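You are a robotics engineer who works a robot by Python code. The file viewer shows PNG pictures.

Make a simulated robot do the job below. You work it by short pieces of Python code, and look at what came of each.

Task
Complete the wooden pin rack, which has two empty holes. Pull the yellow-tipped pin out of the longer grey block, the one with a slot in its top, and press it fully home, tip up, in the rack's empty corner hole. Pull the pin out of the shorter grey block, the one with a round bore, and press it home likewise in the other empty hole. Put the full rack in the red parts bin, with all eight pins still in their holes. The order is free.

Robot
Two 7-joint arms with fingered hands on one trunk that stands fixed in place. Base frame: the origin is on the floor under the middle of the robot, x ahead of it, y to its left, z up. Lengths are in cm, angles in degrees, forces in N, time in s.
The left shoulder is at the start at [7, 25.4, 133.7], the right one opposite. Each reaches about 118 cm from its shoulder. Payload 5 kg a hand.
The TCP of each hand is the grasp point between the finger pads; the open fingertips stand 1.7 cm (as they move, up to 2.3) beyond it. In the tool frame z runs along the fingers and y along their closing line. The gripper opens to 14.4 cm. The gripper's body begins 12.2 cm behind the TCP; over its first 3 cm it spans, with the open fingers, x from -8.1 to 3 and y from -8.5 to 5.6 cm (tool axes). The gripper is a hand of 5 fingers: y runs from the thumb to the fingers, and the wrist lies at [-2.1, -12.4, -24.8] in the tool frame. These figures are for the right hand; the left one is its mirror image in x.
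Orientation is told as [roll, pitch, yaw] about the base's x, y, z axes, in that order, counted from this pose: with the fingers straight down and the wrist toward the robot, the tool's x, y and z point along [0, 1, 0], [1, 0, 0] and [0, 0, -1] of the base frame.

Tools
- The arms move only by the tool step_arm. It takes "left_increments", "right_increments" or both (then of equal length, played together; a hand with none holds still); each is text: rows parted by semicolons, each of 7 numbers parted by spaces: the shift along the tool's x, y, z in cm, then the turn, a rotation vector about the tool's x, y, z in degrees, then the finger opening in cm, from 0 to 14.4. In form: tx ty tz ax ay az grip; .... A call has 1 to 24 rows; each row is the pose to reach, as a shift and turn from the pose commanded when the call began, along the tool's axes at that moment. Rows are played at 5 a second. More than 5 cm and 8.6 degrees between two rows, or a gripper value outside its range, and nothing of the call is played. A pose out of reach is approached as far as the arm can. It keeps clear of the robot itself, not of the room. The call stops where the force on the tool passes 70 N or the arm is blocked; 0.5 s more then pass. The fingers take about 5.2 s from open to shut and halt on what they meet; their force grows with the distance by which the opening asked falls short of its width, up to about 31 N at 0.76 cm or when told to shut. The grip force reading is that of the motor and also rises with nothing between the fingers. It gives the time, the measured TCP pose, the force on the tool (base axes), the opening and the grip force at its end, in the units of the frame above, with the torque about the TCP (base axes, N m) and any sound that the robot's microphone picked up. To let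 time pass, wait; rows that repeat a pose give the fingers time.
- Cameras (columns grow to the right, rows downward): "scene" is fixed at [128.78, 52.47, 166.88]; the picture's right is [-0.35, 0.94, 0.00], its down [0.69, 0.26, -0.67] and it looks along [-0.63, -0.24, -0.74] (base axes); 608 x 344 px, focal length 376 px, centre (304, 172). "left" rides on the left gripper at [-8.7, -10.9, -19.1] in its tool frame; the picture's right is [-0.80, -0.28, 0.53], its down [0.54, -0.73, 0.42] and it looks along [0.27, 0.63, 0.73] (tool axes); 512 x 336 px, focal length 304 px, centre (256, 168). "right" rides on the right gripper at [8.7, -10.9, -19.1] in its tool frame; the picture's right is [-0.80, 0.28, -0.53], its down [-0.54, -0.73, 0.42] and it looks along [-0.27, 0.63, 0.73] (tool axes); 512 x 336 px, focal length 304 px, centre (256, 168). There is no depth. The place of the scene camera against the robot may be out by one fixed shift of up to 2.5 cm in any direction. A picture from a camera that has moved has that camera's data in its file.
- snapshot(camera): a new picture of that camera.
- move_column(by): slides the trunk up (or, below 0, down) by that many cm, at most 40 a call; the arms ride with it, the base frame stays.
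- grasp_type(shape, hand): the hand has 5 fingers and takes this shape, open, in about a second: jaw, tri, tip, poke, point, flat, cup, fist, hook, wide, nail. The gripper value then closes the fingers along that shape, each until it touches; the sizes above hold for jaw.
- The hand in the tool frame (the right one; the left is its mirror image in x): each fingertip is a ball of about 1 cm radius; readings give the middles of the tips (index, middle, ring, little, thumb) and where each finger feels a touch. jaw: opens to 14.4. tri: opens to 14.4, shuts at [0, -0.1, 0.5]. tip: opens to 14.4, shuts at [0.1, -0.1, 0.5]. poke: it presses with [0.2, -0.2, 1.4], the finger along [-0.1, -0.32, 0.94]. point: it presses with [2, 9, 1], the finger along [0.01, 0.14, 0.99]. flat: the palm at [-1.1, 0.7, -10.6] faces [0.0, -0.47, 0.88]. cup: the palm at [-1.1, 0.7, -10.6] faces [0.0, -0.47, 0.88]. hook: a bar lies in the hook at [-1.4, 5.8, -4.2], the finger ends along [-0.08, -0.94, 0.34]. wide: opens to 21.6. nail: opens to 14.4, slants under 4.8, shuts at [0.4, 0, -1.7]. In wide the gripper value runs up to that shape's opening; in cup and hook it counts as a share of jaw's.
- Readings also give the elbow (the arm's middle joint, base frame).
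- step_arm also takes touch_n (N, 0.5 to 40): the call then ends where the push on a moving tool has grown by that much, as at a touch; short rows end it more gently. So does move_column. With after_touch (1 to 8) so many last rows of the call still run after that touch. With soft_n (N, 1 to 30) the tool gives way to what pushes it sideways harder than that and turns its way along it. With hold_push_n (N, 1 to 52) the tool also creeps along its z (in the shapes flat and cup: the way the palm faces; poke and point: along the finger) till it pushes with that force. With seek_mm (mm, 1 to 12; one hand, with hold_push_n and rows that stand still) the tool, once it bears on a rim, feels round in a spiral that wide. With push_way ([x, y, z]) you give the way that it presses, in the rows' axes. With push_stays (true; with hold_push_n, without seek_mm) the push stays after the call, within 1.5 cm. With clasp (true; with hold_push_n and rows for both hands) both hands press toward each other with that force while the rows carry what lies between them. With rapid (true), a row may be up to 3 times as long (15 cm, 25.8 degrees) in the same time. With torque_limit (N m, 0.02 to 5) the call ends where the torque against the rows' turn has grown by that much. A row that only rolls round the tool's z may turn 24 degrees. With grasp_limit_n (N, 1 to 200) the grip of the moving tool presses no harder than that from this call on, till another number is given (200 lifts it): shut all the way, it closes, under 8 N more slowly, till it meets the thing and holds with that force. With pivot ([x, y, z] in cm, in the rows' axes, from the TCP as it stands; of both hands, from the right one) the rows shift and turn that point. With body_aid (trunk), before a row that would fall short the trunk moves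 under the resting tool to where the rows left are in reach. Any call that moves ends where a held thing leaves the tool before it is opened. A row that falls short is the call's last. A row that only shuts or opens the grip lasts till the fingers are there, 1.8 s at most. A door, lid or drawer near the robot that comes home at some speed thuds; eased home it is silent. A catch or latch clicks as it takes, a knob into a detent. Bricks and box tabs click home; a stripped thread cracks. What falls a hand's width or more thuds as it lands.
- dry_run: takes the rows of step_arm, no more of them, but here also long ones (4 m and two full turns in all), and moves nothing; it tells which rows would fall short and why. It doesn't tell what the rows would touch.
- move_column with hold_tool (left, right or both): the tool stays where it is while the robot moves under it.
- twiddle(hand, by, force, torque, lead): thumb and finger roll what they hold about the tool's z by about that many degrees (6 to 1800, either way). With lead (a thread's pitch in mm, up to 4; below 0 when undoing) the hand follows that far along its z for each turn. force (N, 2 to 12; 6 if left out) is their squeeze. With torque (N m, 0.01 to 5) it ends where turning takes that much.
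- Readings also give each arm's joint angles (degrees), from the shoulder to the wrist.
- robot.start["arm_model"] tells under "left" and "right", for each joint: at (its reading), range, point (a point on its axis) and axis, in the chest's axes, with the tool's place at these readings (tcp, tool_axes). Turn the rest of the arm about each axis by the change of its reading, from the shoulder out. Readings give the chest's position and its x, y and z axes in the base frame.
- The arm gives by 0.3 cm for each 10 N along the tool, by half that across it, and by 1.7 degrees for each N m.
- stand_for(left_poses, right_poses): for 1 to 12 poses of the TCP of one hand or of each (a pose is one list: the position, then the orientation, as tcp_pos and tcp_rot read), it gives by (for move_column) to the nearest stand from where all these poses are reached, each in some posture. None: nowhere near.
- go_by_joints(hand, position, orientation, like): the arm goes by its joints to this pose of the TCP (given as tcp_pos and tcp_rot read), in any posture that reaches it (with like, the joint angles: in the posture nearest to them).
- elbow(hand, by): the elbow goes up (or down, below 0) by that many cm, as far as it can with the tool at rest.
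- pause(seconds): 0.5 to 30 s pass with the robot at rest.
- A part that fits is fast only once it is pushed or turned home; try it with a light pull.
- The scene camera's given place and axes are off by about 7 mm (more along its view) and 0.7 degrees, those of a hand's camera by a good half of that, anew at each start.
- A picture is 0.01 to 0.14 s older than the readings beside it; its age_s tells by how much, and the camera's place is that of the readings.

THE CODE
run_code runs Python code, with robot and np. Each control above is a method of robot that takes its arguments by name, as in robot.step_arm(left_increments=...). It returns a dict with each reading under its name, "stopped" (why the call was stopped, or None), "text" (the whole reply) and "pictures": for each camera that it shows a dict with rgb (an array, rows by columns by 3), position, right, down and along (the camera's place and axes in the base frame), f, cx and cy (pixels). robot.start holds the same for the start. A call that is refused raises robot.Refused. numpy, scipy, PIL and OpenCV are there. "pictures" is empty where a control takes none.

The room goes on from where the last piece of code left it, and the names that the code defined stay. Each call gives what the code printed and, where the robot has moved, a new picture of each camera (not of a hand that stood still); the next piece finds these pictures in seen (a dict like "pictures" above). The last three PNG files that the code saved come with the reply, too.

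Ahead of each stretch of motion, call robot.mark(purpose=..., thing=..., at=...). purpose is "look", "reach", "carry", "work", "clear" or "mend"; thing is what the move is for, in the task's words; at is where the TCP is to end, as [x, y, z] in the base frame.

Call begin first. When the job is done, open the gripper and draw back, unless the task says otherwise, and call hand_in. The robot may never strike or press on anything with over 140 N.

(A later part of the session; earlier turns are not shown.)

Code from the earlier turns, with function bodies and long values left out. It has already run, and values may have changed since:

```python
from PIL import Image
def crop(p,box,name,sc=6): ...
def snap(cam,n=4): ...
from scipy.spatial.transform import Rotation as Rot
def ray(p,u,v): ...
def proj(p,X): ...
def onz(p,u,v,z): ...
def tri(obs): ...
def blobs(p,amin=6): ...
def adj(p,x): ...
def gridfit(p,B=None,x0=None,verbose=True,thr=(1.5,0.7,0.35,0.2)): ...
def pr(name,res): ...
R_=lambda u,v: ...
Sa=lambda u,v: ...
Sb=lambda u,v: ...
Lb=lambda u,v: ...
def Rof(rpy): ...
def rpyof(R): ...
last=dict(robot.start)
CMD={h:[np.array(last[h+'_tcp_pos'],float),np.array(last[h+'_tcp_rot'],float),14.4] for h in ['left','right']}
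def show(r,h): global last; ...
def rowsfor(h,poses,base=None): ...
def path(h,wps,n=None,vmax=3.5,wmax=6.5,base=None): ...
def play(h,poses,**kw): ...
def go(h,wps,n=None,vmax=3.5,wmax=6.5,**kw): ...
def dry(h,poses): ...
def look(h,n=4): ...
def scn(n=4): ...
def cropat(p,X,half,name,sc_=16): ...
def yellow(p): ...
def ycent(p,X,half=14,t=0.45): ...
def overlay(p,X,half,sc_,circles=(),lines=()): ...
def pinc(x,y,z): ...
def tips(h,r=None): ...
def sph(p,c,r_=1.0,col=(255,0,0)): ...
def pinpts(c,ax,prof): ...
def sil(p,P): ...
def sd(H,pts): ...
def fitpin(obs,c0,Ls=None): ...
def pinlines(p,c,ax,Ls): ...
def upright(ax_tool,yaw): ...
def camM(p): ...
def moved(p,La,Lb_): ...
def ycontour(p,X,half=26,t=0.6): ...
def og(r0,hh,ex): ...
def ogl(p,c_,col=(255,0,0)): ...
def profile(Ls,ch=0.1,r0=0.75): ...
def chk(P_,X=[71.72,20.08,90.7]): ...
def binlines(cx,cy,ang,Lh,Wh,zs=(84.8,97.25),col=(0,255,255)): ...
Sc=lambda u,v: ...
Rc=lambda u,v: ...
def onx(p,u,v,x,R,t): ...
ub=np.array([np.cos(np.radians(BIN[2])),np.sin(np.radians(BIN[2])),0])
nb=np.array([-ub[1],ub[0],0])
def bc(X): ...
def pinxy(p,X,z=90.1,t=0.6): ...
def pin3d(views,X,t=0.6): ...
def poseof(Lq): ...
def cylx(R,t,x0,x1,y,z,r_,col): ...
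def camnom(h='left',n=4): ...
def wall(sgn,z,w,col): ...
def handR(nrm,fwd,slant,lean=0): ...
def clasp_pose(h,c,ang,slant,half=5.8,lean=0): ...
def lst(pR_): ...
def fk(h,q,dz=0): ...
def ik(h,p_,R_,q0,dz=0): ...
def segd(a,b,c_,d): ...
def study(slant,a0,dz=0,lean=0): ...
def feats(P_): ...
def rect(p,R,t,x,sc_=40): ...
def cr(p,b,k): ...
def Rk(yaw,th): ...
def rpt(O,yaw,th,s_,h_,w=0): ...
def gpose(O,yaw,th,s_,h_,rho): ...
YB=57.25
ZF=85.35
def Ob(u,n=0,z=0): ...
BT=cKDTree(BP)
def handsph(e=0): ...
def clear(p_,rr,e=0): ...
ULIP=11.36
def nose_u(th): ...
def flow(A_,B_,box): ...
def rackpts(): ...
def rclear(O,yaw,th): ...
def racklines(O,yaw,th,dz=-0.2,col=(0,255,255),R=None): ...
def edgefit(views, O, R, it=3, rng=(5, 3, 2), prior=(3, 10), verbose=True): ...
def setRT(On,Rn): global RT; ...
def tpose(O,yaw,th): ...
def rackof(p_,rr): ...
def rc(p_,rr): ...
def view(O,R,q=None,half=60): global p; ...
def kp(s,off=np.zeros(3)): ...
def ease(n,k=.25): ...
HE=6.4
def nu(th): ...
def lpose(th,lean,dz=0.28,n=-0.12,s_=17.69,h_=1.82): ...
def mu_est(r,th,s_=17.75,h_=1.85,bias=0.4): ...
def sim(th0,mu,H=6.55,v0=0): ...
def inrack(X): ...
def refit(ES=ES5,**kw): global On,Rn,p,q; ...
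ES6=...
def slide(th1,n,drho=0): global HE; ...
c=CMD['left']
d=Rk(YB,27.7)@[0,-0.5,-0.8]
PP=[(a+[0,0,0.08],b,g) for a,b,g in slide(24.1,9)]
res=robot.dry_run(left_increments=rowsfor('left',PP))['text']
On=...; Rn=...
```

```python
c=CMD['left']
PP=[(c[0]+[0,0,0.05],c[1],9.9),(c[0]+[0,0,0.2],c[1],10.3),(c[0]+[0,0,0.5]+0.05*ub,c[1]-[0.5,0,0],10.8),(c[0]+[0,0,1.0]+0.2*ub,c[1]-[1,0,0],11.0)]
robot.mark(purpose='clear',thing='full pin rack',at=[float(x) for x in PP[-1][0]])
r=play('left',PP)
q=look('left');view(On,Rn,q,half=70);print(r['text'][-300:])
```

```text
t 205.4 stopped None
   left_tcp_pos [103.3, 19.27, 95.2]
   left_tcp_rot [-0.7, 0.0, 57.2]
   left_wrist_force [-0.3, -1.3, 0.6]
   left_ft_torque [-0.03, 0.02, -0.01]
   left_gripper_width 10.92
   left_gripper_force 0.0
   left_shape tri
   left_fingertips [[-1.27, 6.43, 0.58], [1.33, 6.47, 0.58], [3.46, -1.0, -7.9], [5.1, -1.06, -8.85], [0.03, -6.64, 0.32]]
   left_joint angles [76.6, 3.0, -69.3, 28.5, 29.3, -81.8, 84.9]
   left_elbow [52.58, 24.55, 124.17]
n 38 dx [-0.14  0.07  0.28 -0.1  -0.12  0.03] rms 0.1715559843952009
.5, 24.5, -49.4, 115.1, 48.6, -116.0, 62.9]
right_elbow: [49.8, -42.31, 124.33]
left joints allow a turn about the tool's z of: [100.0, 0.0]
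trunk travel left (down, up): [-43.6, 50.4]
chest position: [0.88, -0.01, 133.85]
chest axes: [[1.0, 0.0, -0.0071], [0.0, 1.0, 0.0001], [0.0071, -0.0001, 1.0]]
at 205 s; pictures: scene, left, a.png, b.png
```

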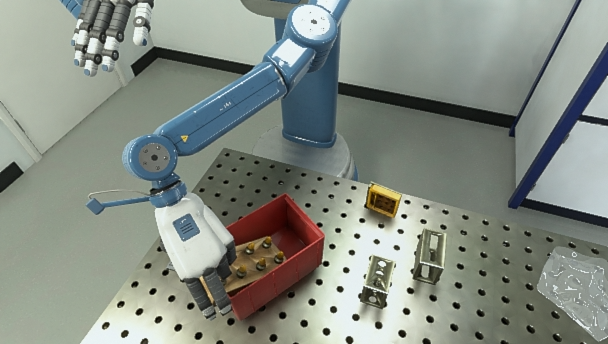

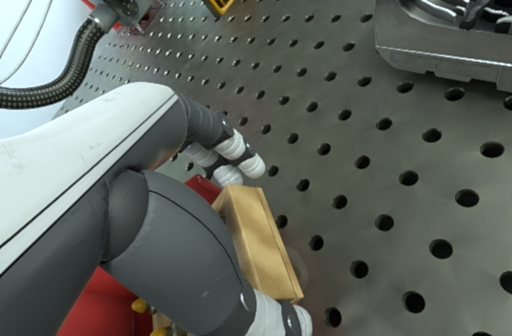

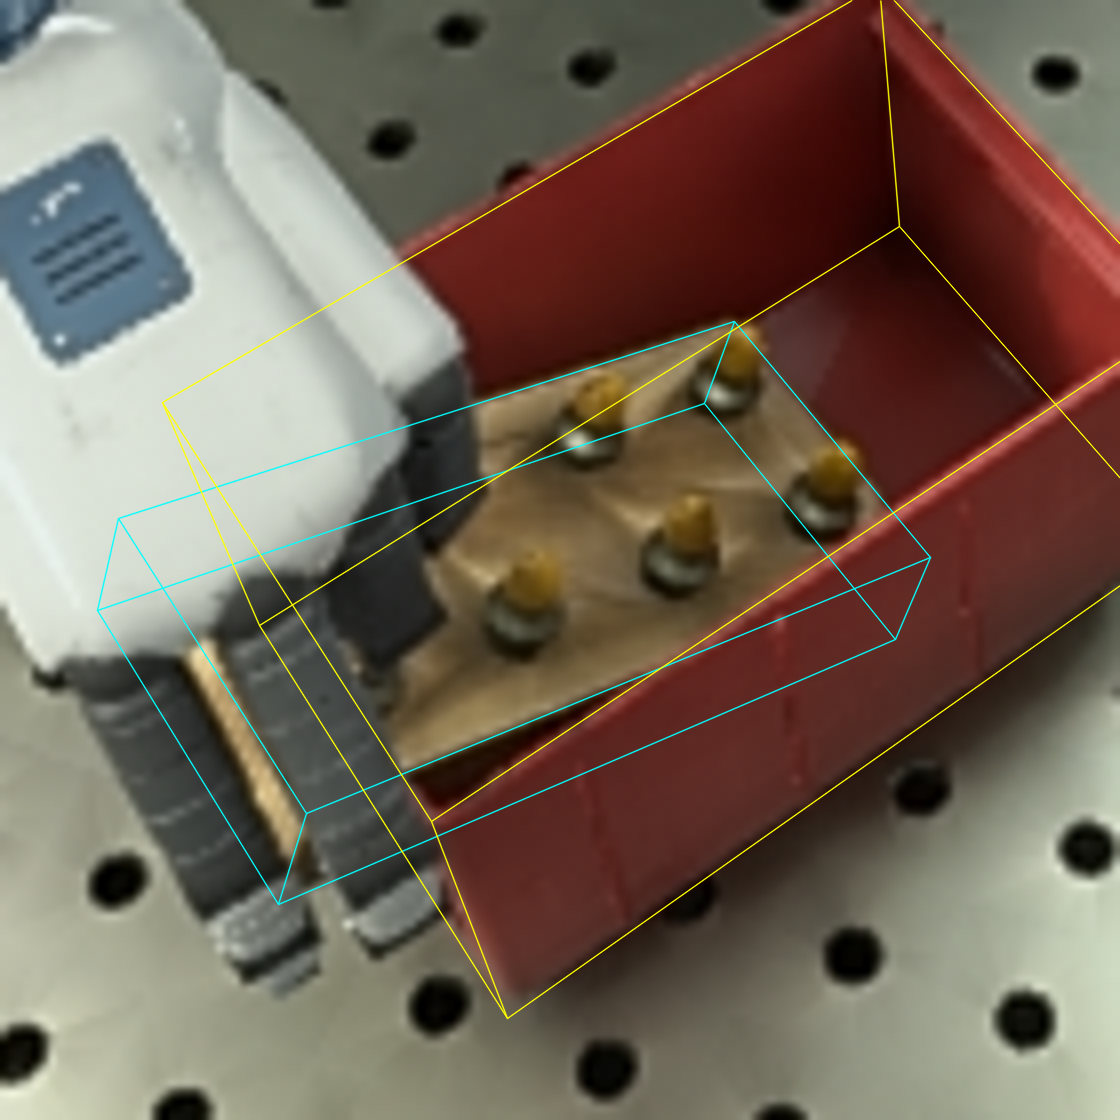

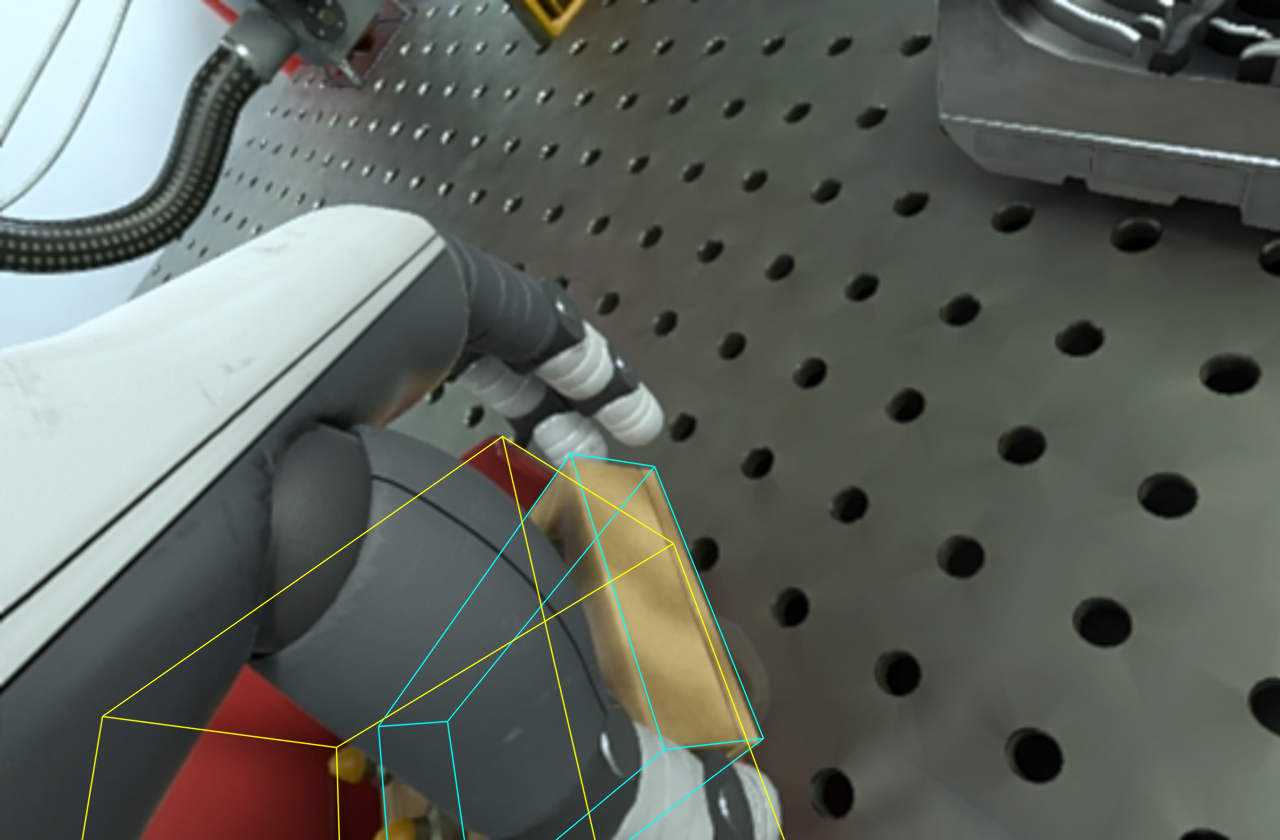

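```python
CMD['left'][0]=np.array(last['left_tcp_pos'],float);CMD['left'][1]=np.array(last['left_tcp_rot'],float)
def bpose(O,R,w,s_,h_,beta=14,skew=8):
    # closing line along the rack: index on the tail face, thumb behind the tail pin
    Rt=R@Rot.from_euler('z',-90+skew,degrees=True).as_matrix()@Rof([0,-beta,0])
    return O+R@[w,-s_,h_]-Rt@[-0.05,-0.05,0.5],np.array(rpyof(Rt))
Or=On+[0,0,.2]-0.15*ub
H1=bpose(Or,Rn,-2.4,18.2,9.0);G1=bpose(Or,Rn,-2.4,18.2,3.8);G2=bpose(Ob(-10.8,0,.1),Rk(YB,5),-2.4,18.2,3.8);print(H1,G1,G2)
c=CMD['left'];U=(c[0]+0.4*ub+[0,0,6.3],np.array([-1.,0,55]),12)
P1=path('left',[U],n=7);P2=path('left',[((U[0]+H1[0])/2+[0,0,1.2],np.array([-4,-15,15.]),5.0),(*H1,5.0)],n=22,base=P1[-1])
dry('left',P1[-1:]+P2[1::2]+[(*G1,5),(*G2,5)])
print([min(clear(a[0],a[1],0.8).values()) for a in P1])
```

```text
(array([ 97.81,  19.88, 101.77]), array([ -4.09, -38.34, -22.15])) (array([99.65, 18.75, 97.04]), array([ -4.09, -38.34, -22.15])) (array([95.59, 21.37, 91.31]), array([ -0.73, -18.95, -24.54]))
every row is in reach
left fingertips at the last pose, as now bent (base frame): [[100.7, 17.6, 92.9], [101.9, 20.0, 92.9], [93.9, 26.1, 98.5], [94.2, 27.8, 99.3], [90.0, 23.9, 88.9]]
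[0.19, 0.31, 0.58, 0.96, 1.78, 2.65, 2.95]
at 205 s; pictures: scene
```

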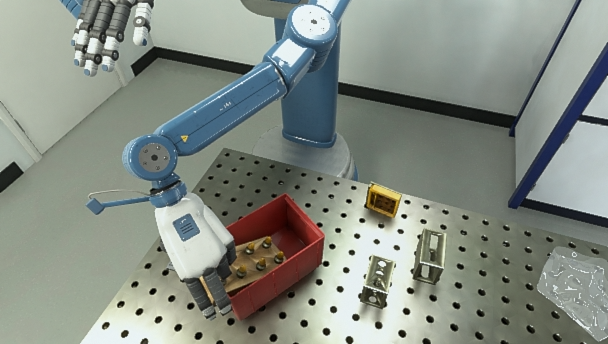

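```python
robot.mark(purpose='reach',thing='full pin rack, its raised end',at=[float(x) for x in G1[0]])
r=play('left',P1)
if not r['stopped']:
    r=robot.grasp_type(shape='tip',hand='left');CMD['left'][2]=14.4
    r=play('left',P2)
q=look('left');view(On,Rn,q,half=70);print(inrack(tips('left')))
```

```text
t 207.3 stopped None
   left_tcp_pos [103.63, 19.12, 101.75]
   left_tcp_rot [-0.7, 0.1, 55.2]
   left_wrist_force [0.5, 0.0, 0.4]
   left_ft_torque [-0.04, 0.07, 0.01]
   left_gripper_width 11.89
   left_gripper_force 0.0
   left_shape tri
   left_fingertips [[-1.27, 6.88, 0.6], [1.32, 7.0, 0.55], [3.46, -1.0, -7.9], [5.22, -1.24, -8.78], [0.0, -7.09, 0.36]]
   left_joint angles [79.4, 5.1, -67.3, 33.6, 29.6, -86.0, 81.7]
   left_elbow [53.26, 26.21, 126.53]
t 213.7 stopped None
   left_tcp_pos [97.91, 19.88, 102.06]
   left_tcp_rot [-4.1, -38.3, -22.0]
   left_wrist_force [-0.2, -0.7, 0.2]
   left_ft_torque [0.01, -0.02, -0.02]
   left_gripper_width 5.15
   left_gripper_force 0.0
   left_shape tip
   left_fingertips [[0.03, 3.49, 0.49], [1.23, -0.49, -6.65], [3.46, -1.0, -7.9], [5.22, -1.24, -8.78], [0.03, -3.59, 0.36]]
   left_joint angles [62.7, 44.9, -72.7, 84.1, 23.0, -15.1, 53.4]
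   left_elbow [38.96, 55.91, 118.61]
n 9 dx [-0.13  0.2   0.09 -0.09  0.08  0.1 ] rms 0.14695360858080586
[[-1.78 21.65 10.16]
 [-1.39 15.95 16.13]
 [ 0.7  14.85 17.22]
 [ 2.38 14.16 18.02]
 [-2.76 14.82  8.58]]
at 214 s; pictures: scene, left, a.png, b.png
```

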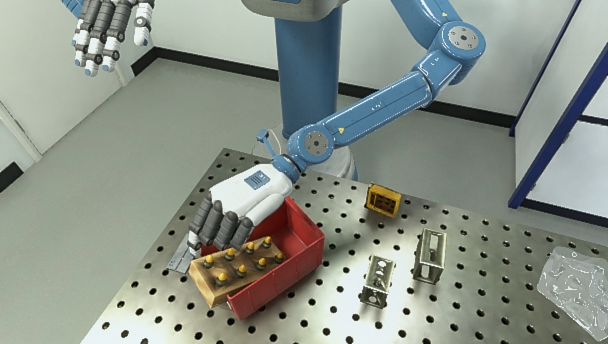

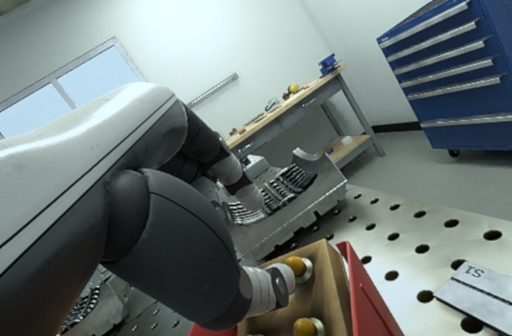

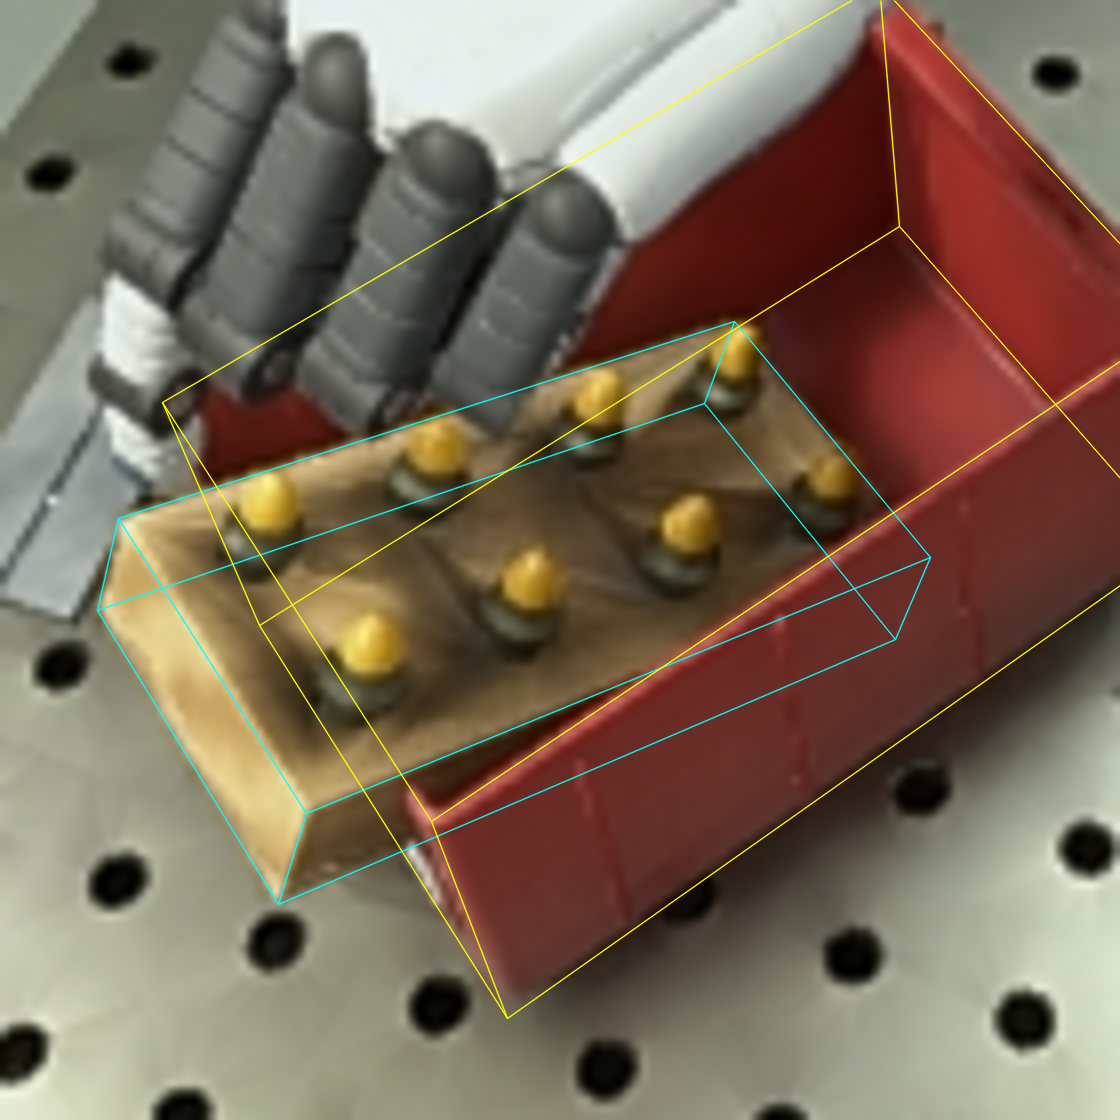

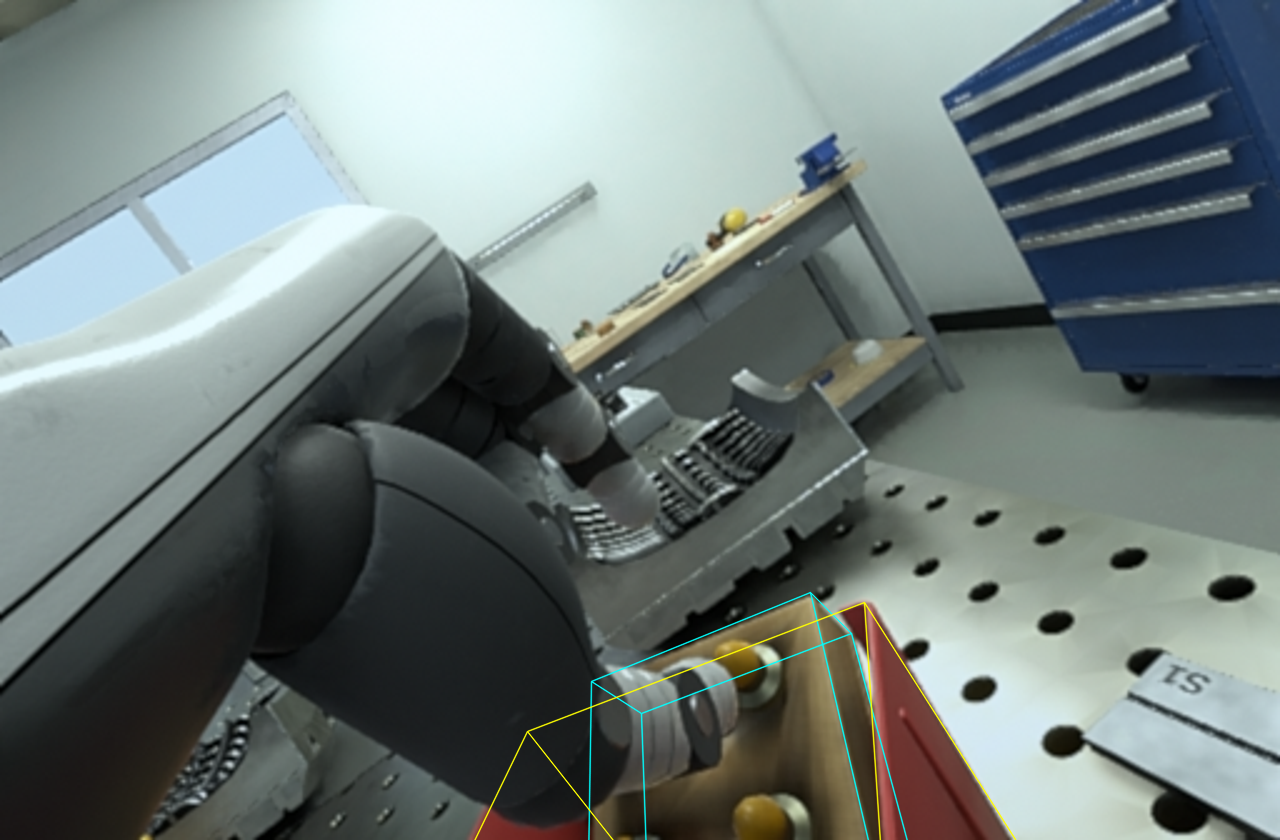

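```python
q=look('left',8);p=scn(8)
ES7=[((-4.5,20,0),(4.5,20,0)),((5,19.5,0),(5,17,0)),((-5,19.5,3.5),(-5,17.5,3.5)),((-5,20,.3),(-5,20,3.2)),((5,20,.3),(5,20,3.2)),((5,19.5,3.5),(5,12,3.5)),((-1.5,0,3.5),(0.5,0,3.5)),((-5,1,3.5),(-5,4,3.5))]
EH3=[((-4.7,20,3.5),(-1.5,20,3.5)),((1.5,20,3.5),(3.5,20,3.5)),((-5,19,3.5),(-5,11.5,3.5))]
On,Rn=edgefit([(q,EH3),(p,ES7)],On-.15*ub,Rn,prior=(0.3,.7),rng=(2,2,2));print(bc(On),Rot.from_matrix(Rn).as_euler('xyz',degrees=True))
def onrack(P_,uv,h_):
    o,d=ray(P_,*uv);o=(o-On)@Rn;d=d@Rn;return (o+d*(h_-o[2])/d[2])*[1,-1,1]
def ring(w,s_,h_,r_,col): 
    t=np.linspace(0,2*np.pi,50);return (On+np.c_[w+r_*np.cos(t),-s_+r_*np.sin(t),h_+0*t]@Rn.T,col)
L=racklines(On,0,0,dz=0,R=Rn)+[ring(w,s_,4.2,1.17,(0,255,0)) for w in (-2.5,2.5) for s_ in (12.5,17.5)]
T=tips('left')-[0,0,.2]
Image.fromarray(overlay(q,On+Rn@[-2.5,-17,6],60,9,lines=L+[sph(q,T[i]) for i in (0,4)])).save('a.png')
Image.fromarray(overlay(p,On+Rn@[-2.5,-17,6],38,14,lines=L+[sph(p,T[i]) for i in (0,4)])).save('b.png')
print(proj(q,On+Rn@[-2.5,-17,6]).astype(int)-60,proj(p,On+Rn@[-2.5,-17,6]).astype(int)-38)
```

```text
n 9 dx [-0.14  0.17  0.12 -0.06  0.1   0.14] rms 0.13491756141428093
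n 94 rms 0.41 dx [ 0.03 -0.08 -0.13 -0.21  0.16  0.04]
[-2.91 -0.25 85.23] [-24.82   0.04  58.  ]
[230 206] [174 218]
at 214 s; pictures: a.png, b.png
```

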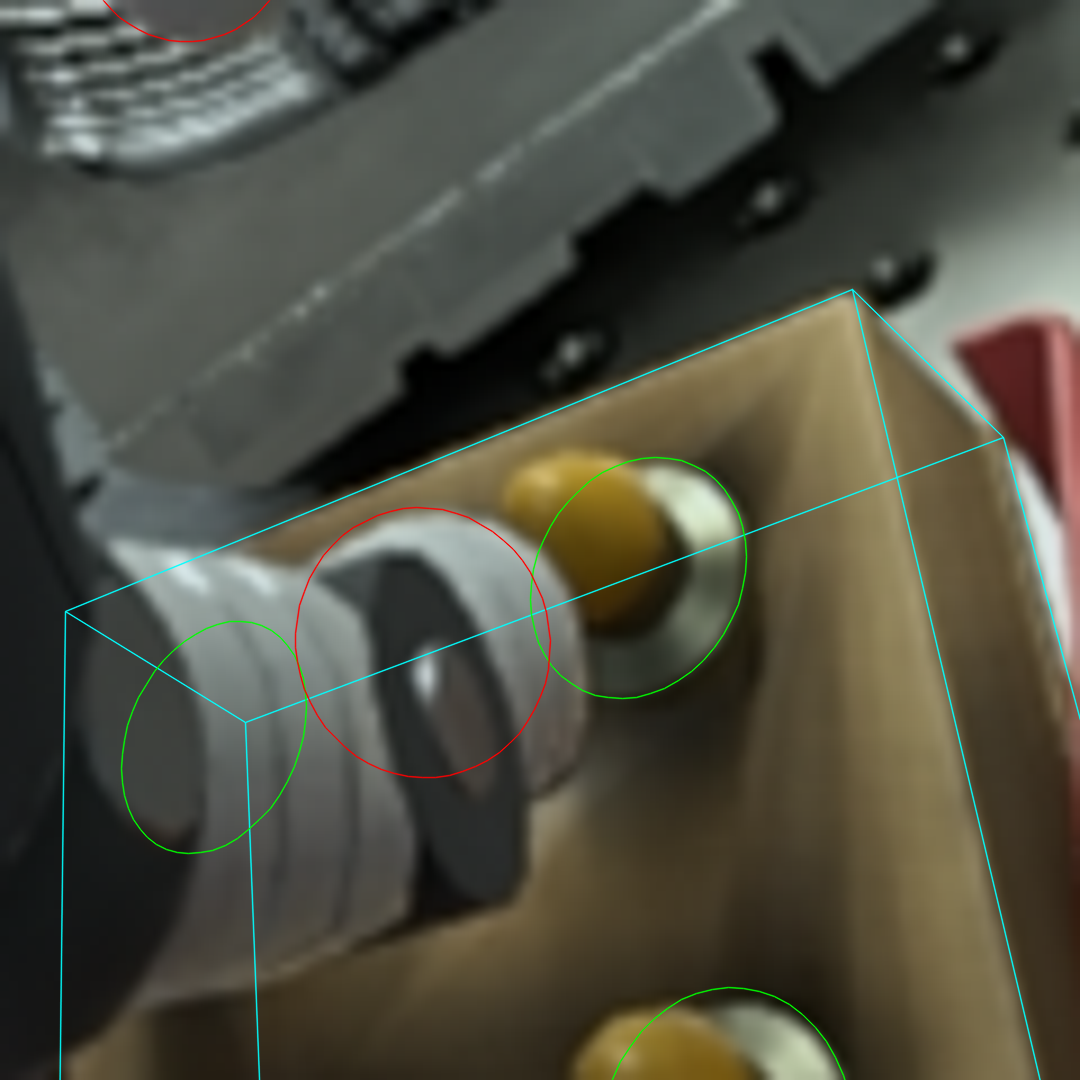

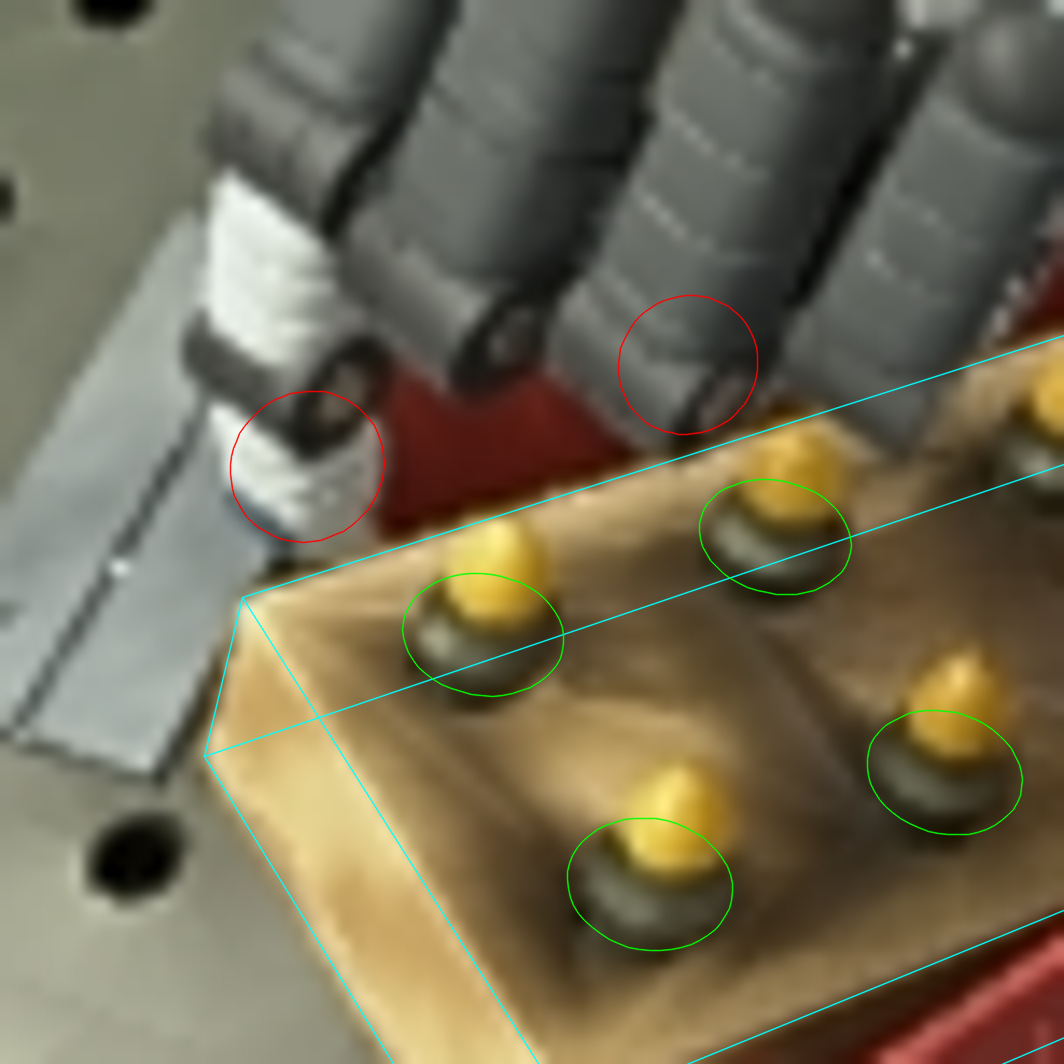

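```python
def intool(P_,uv,x):
    o,d=ray(P_,*uv);Rt=Rof(last['left_tcp_rot']);o=(o+[0,0,.2]-last['left_tcp_pos'])@Rt;d=d@Rt;return o+d*(x-o[0])/d[0]
qn=camnom()
print('thumb IP disc',[intool(qn,(230+448/9,206+730/9),x).round(2) for x in (-.9,-1.2,-1.5)])
print('index DIP disc',[intool(p,(174+342/14,218+395/14),x).round(2) for x in (.5,.8,1.1)])
Image.fromarray(overlay(qn,np.array(last['left_tcp_pos'])+Rof(last['left_tcp_rot'])@[0,-1,-2.5],100,5,lines=[sph(qn,T[i]) for i in (0,4)])).save('a.png')
print(proj(qn,np.array(last['left_tcp_pos'])+Rof(last['left_tcp_rot'])@[0,-1,-2.5]).astype(int)-100)
rq=snap('right');print(proj(rq,np.array(last['left_tcp_pos'])));Image.fromarray(rq['rgb'].astype('uint8')).resize((1024,672)).save('b.png')
```

```text
thumb IP disc [array([-0.9 , -4.68, -1.53]), array([-1.2 , -4.91, -2.21]), array([-1.5 , -5.14, -2.88])]
index DIP disc [array([ 0.5 ,  4.07, -1.27]), array([ 0.8 ,  4.46, -1.61]), array([ 1.1 ,  4.85, -1.95])]
[142 136]
[107.4   47.85]
at 214 s; pictures: a.png, b.png
```

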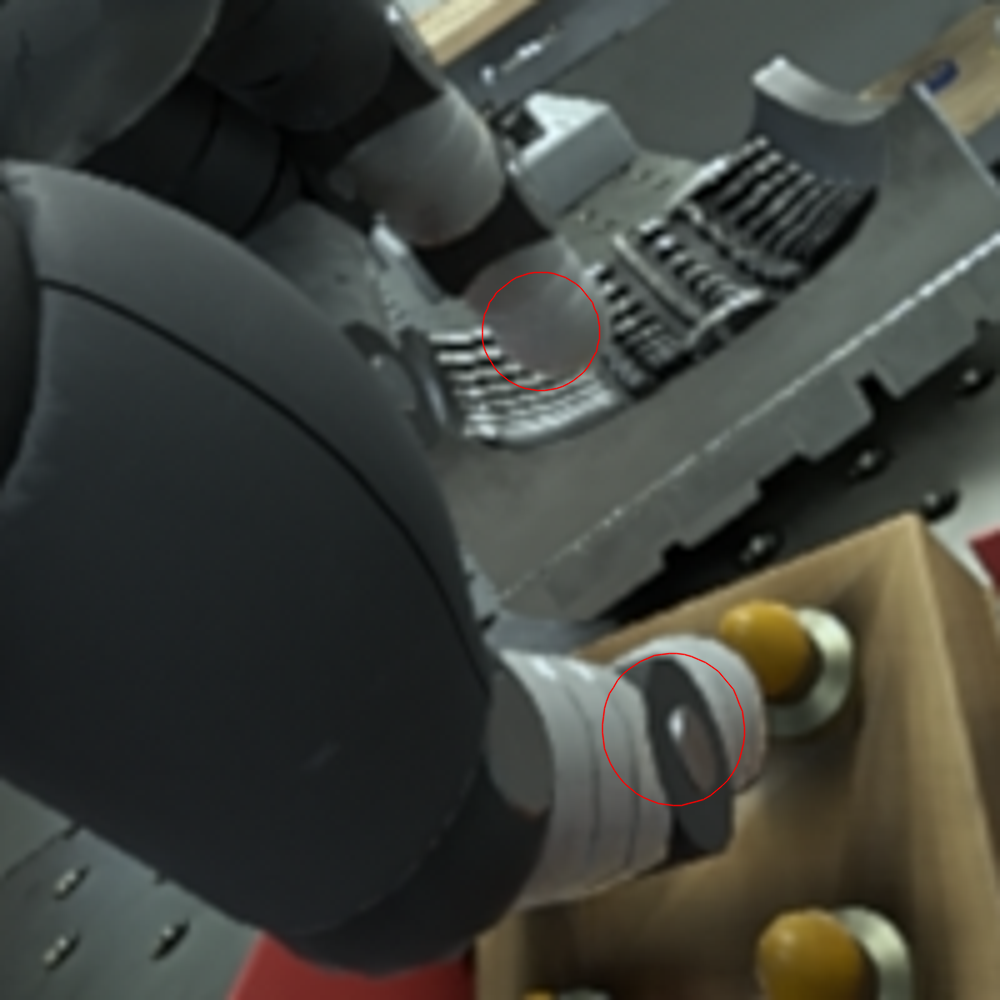

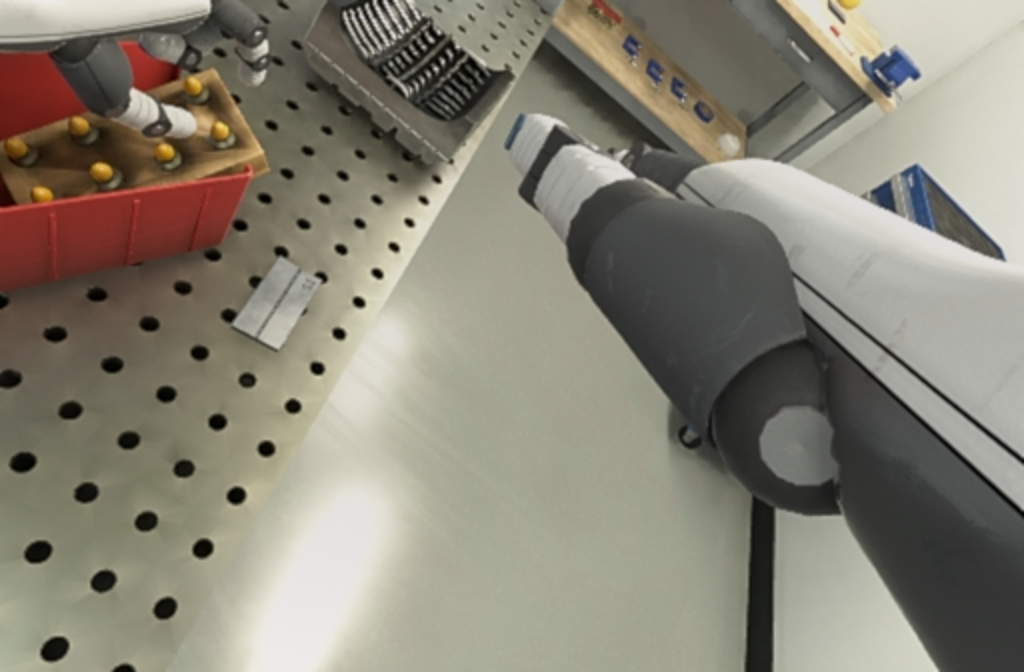

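```python
rq,_=gridfit(snap('right',8))
Rt=Rof(last['left_tcp_rot']);P0=np.array(last['left_tcp_pos'])+[-0.13,0.18,-0.1]
def hs2(g):
    e=(g-5.15)/2
    ch={'index':[(0,3.5+e,.5,.92),(-.15,4.45+.8*e,-1.65,1.05),(-.55,5.3+.5*e,-5.1,1.2),(-1.1,3.65,-10.8,1.5)],
        'thumb':[(0,-3.6-e,.38,1.0),(0,-4.9-.75*e,-2.2,1.25),(-.2,-6.2-.5*e,-5.2,1.5),(-.4,-6.1-.2*e,-9,2.2),(-.5,-5.8,-13,2.8)],
        'middle':[(1.25,-.5,-6.6,1.1),(1.4,.8,-4.9,1.2),(1.6,4.2,-4.6,1.3),(1.4,4.6,-11.2,1.5)],
        'ring':[(3.5,-1,-7.9,1.1),(4,-.4,-5.6,1.2),(4.4,3.1,-5.1,1.3),(4.2,3.6,-11,1.5)],
        'little':[(5.2,-1.2,-8.8,1),(5.8,-.6,-6.7,1.1),(6.8,2.1,-6.5,1.2),(6.8,2,-11,1.5),(6.6,-3,-14,1.7),(6,-7,-17,2.2)]}
    return ch
Ls=lambda P_:[sph(P_,P0+Rt@np.array(v[:3]),v[3]) for k in ('index','thumb') for v in hs2(5.15)[k]]
Image.fromarray(overlay(rq,P0+Rt@[0,-2,1],65,8,lines=Ls(rq)+L)).save('a.png')
Image.fromarray(overlay(q,P0+Rt@[0,-2,-3],130,4,lines=Ls(q))).save('b.png')
def clear2(p_,rr,g):
    out={}
    for k,v in hs2(g).items():
        v=np.vstack([np.linspace(v[i],v[i+1],10) for i in range(len(v)-1)]);out[k]=round(float((BT.query(v[:,:3]@Rof(rr).T+p_)[0]-v[:,3]).min()),2)
    return out
for sk in (14,-14):
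  for O_,th in [(Or,24.8),(Ob(-7.5,.4),20),(Ob(-10,.4),17),(Ob(-10.5,.4),10),(Ob(-10.8,.4),6),(Ob(-10.9,.4),3)]:
    print(sk,th,clear2(*bpose(O_,Rk(YB,th),-2.5+.8*np.sin(np.radians(sk)),18.3,3.7,17,sk),3.2))
```

```text
n 52 dx [-0.11 -0.05 -0.24  0.07  0.08 -0.15] rms 0.1744725687396296
14 24.8 {'index': 3.93, 'thumb': 0.96, 'middle': 5.56, 'ring': 5.36, 'little': 4.66}
14 20 {'index': 4.14, 'thumb': 1.19, 'middle': 5.52, 'ring': 4.43, 'little': 3.42}
14 17 {'index': 4.06, 'thumb': 1.06, 'middle': 5.28, 'ring': 3.98, 'little': 2.91}
14 10 {'index': 1.91, 'thumb': 0.77, 'middle': 4.88, 'ring': 3.24, 'little': 1.74}
14 6 {'index': 1.11, 'thumb': 0.61, 'middle': 4.82, 'ring': 3.12, 'little': 1.31}
14 3 {'index': 0.69, 'thumb': 0.49, 'middle': 3.93, 'ring': 3.09, 'little': 1.23}
-14 24.8 {'index': 2.62, 'thumb': 2.67, 'middle': 5.47, 'ring': 5.49, 'little': 4.99}
-14 20 {'index': 2.59, 'thumb': 4.34, 'middle': 5.76, 'ring': 4.49, 'little': 3.67}
-14 17 {'index': 3.08, 'thumb': 4.36, 'middle': 5.47, 'ring': 4.2, 'little': 3.18}
-14 10 {'index': 1.89, 'thumb': 4.29, 'middle': 4.56, 'ring': 3.83, 'little': 2.26}
-14 6 {'index': 1.09, 'thumb': 4.25, 'middle': 4.14, 'ring': 3.79, 'little': 1.79}
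-14 3 {'index': 0.69, 'thumb': 4.22, 'middle': 3.66, 'ring': 3.63, 'little': 1.59}
at 214 s; pictures: a.png, b.png
```

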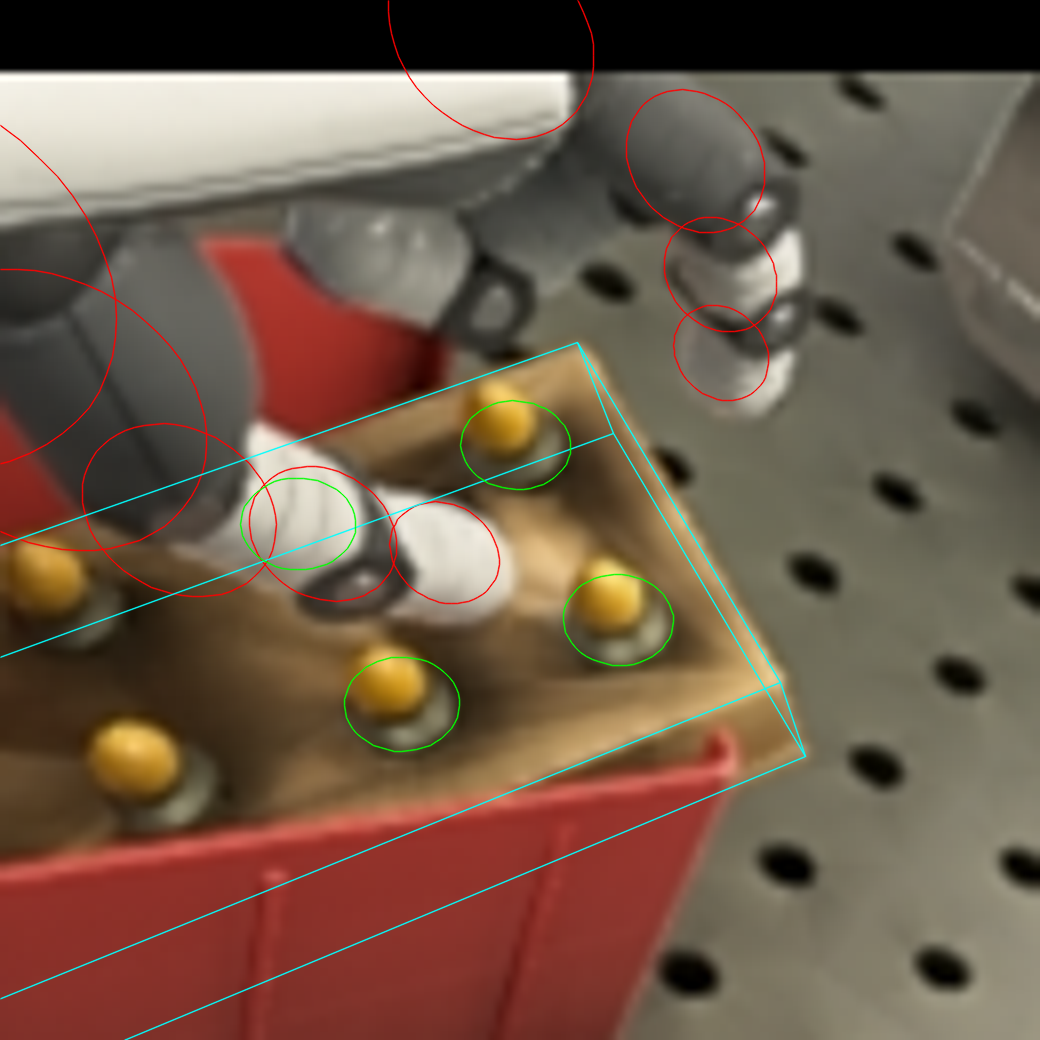

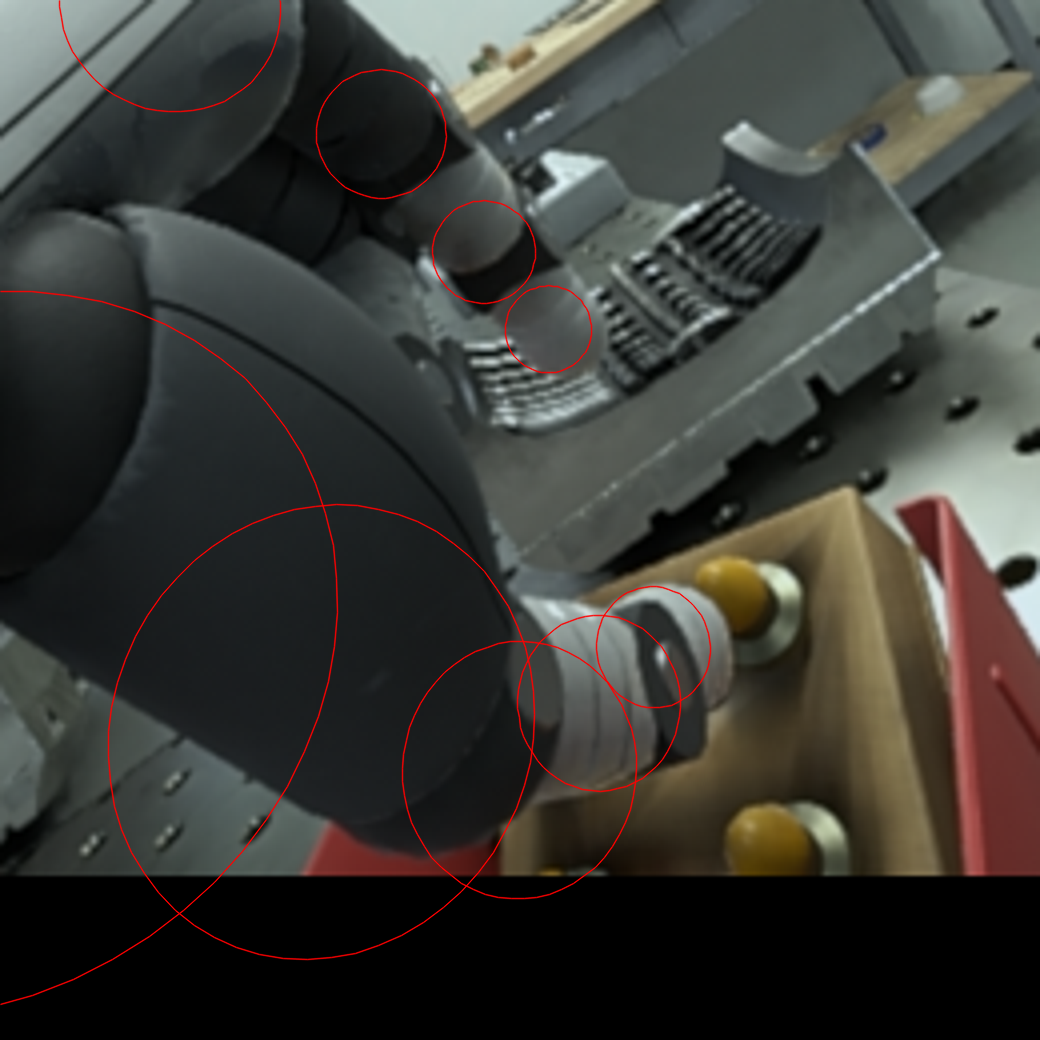

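```python
CMD['left'][0]=np.array(last['left_tcp_pos'],float);CMD['left'][1]=np.array(last['left_tcp_rot'],float)
OFF=np.array([-0.08,-0.03,0.2]);Or=On+OFF
def inrack(X): return ((X-On-OFF)@Rn)*[1,-1,1]
W=[(*bpose(Or,Rn,-2.3,18.33,h_,17,14),4.6) for h_ in (7.0,5.5,4.15)]
PP=path('left',W,n=13)
robot.mark(purpose='reach',thing='full pin rack, its raised end',at=[float(x) for x in PP[-1][0]])
r=play('left',PP,touch_n=2);print(PP[-1]);print(inrack(tips('left'))[[0,4]])
def view3():
    global q,p,rq
    q=look('left',6);p=scn(6);rq,_=gridfit(snap('right',6))
    L=racklines(On,0,0,dz=0,R=Rn)+[ring(-2.5,s_,4.2,1.17,(0,255,0)) for s_ in (12.5,17.5)];T=tips('left')-OFF;X=On+Rn@[-2.5,-17,4]
    for P_,hf,sc_,nm in ((q,90,5,'a'),(p,45,10,'b'),(rq,50,9,'c')):
        Image.fromarray(overlay(P_,X,hf,sc_,lines=L+[sph(P_,T[i]) for i in (0,4)])).save(nm+'.png')
view3()
```

```text
t 216.6 stopped stopped in row 11 (left hand): the force on the tool changed by as much as was asked; the commanded pose now lies on the row's line, as far along as the tool got
   left_tcp_pos [98.79, 19.17, 98.61]
   left_tcp_rot [-8.0, -40.7, -14.0]
   left_wrist_force [-0.7, 0.3, 0.2]
   left_ft_torque [-0.01, 0.02, 0.01]
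   left_gripper_width 4.72
   left_gripper_force 0.1
   left_shape tip
   left_fingertips [[0.02, 3.39, 0.64], [1.23, -0.49, -6.65], [3.5, -1.03, -7.89], [5.17, -1.17, -8.76], [0.01, -3.41, 0.42]]
   left_joint angles [50.8, 39.3, -58.4, 82.5, 10.3, -18.4, 57.6]
   left_elbow [37.75, 52.63, 111.13]
(array([99.59, 18.76, 97.29]), array([ -7.78, -40.89, -14.14]), 4.6)
[[-1.5  21.28  6.59]
 [-3.11 14.91  4.83]]
n 8 dx [-0.23  0.09  0.12 -0.07  0.04  0.17] rms 0.07565460559830524
n 52 dx [-0.09 -0.04 -0.26  0.04  0.08 -0.14] rms 0.15411046746917456
at 217 s; pictures: scene, left, a.png, b.png, c.png
```

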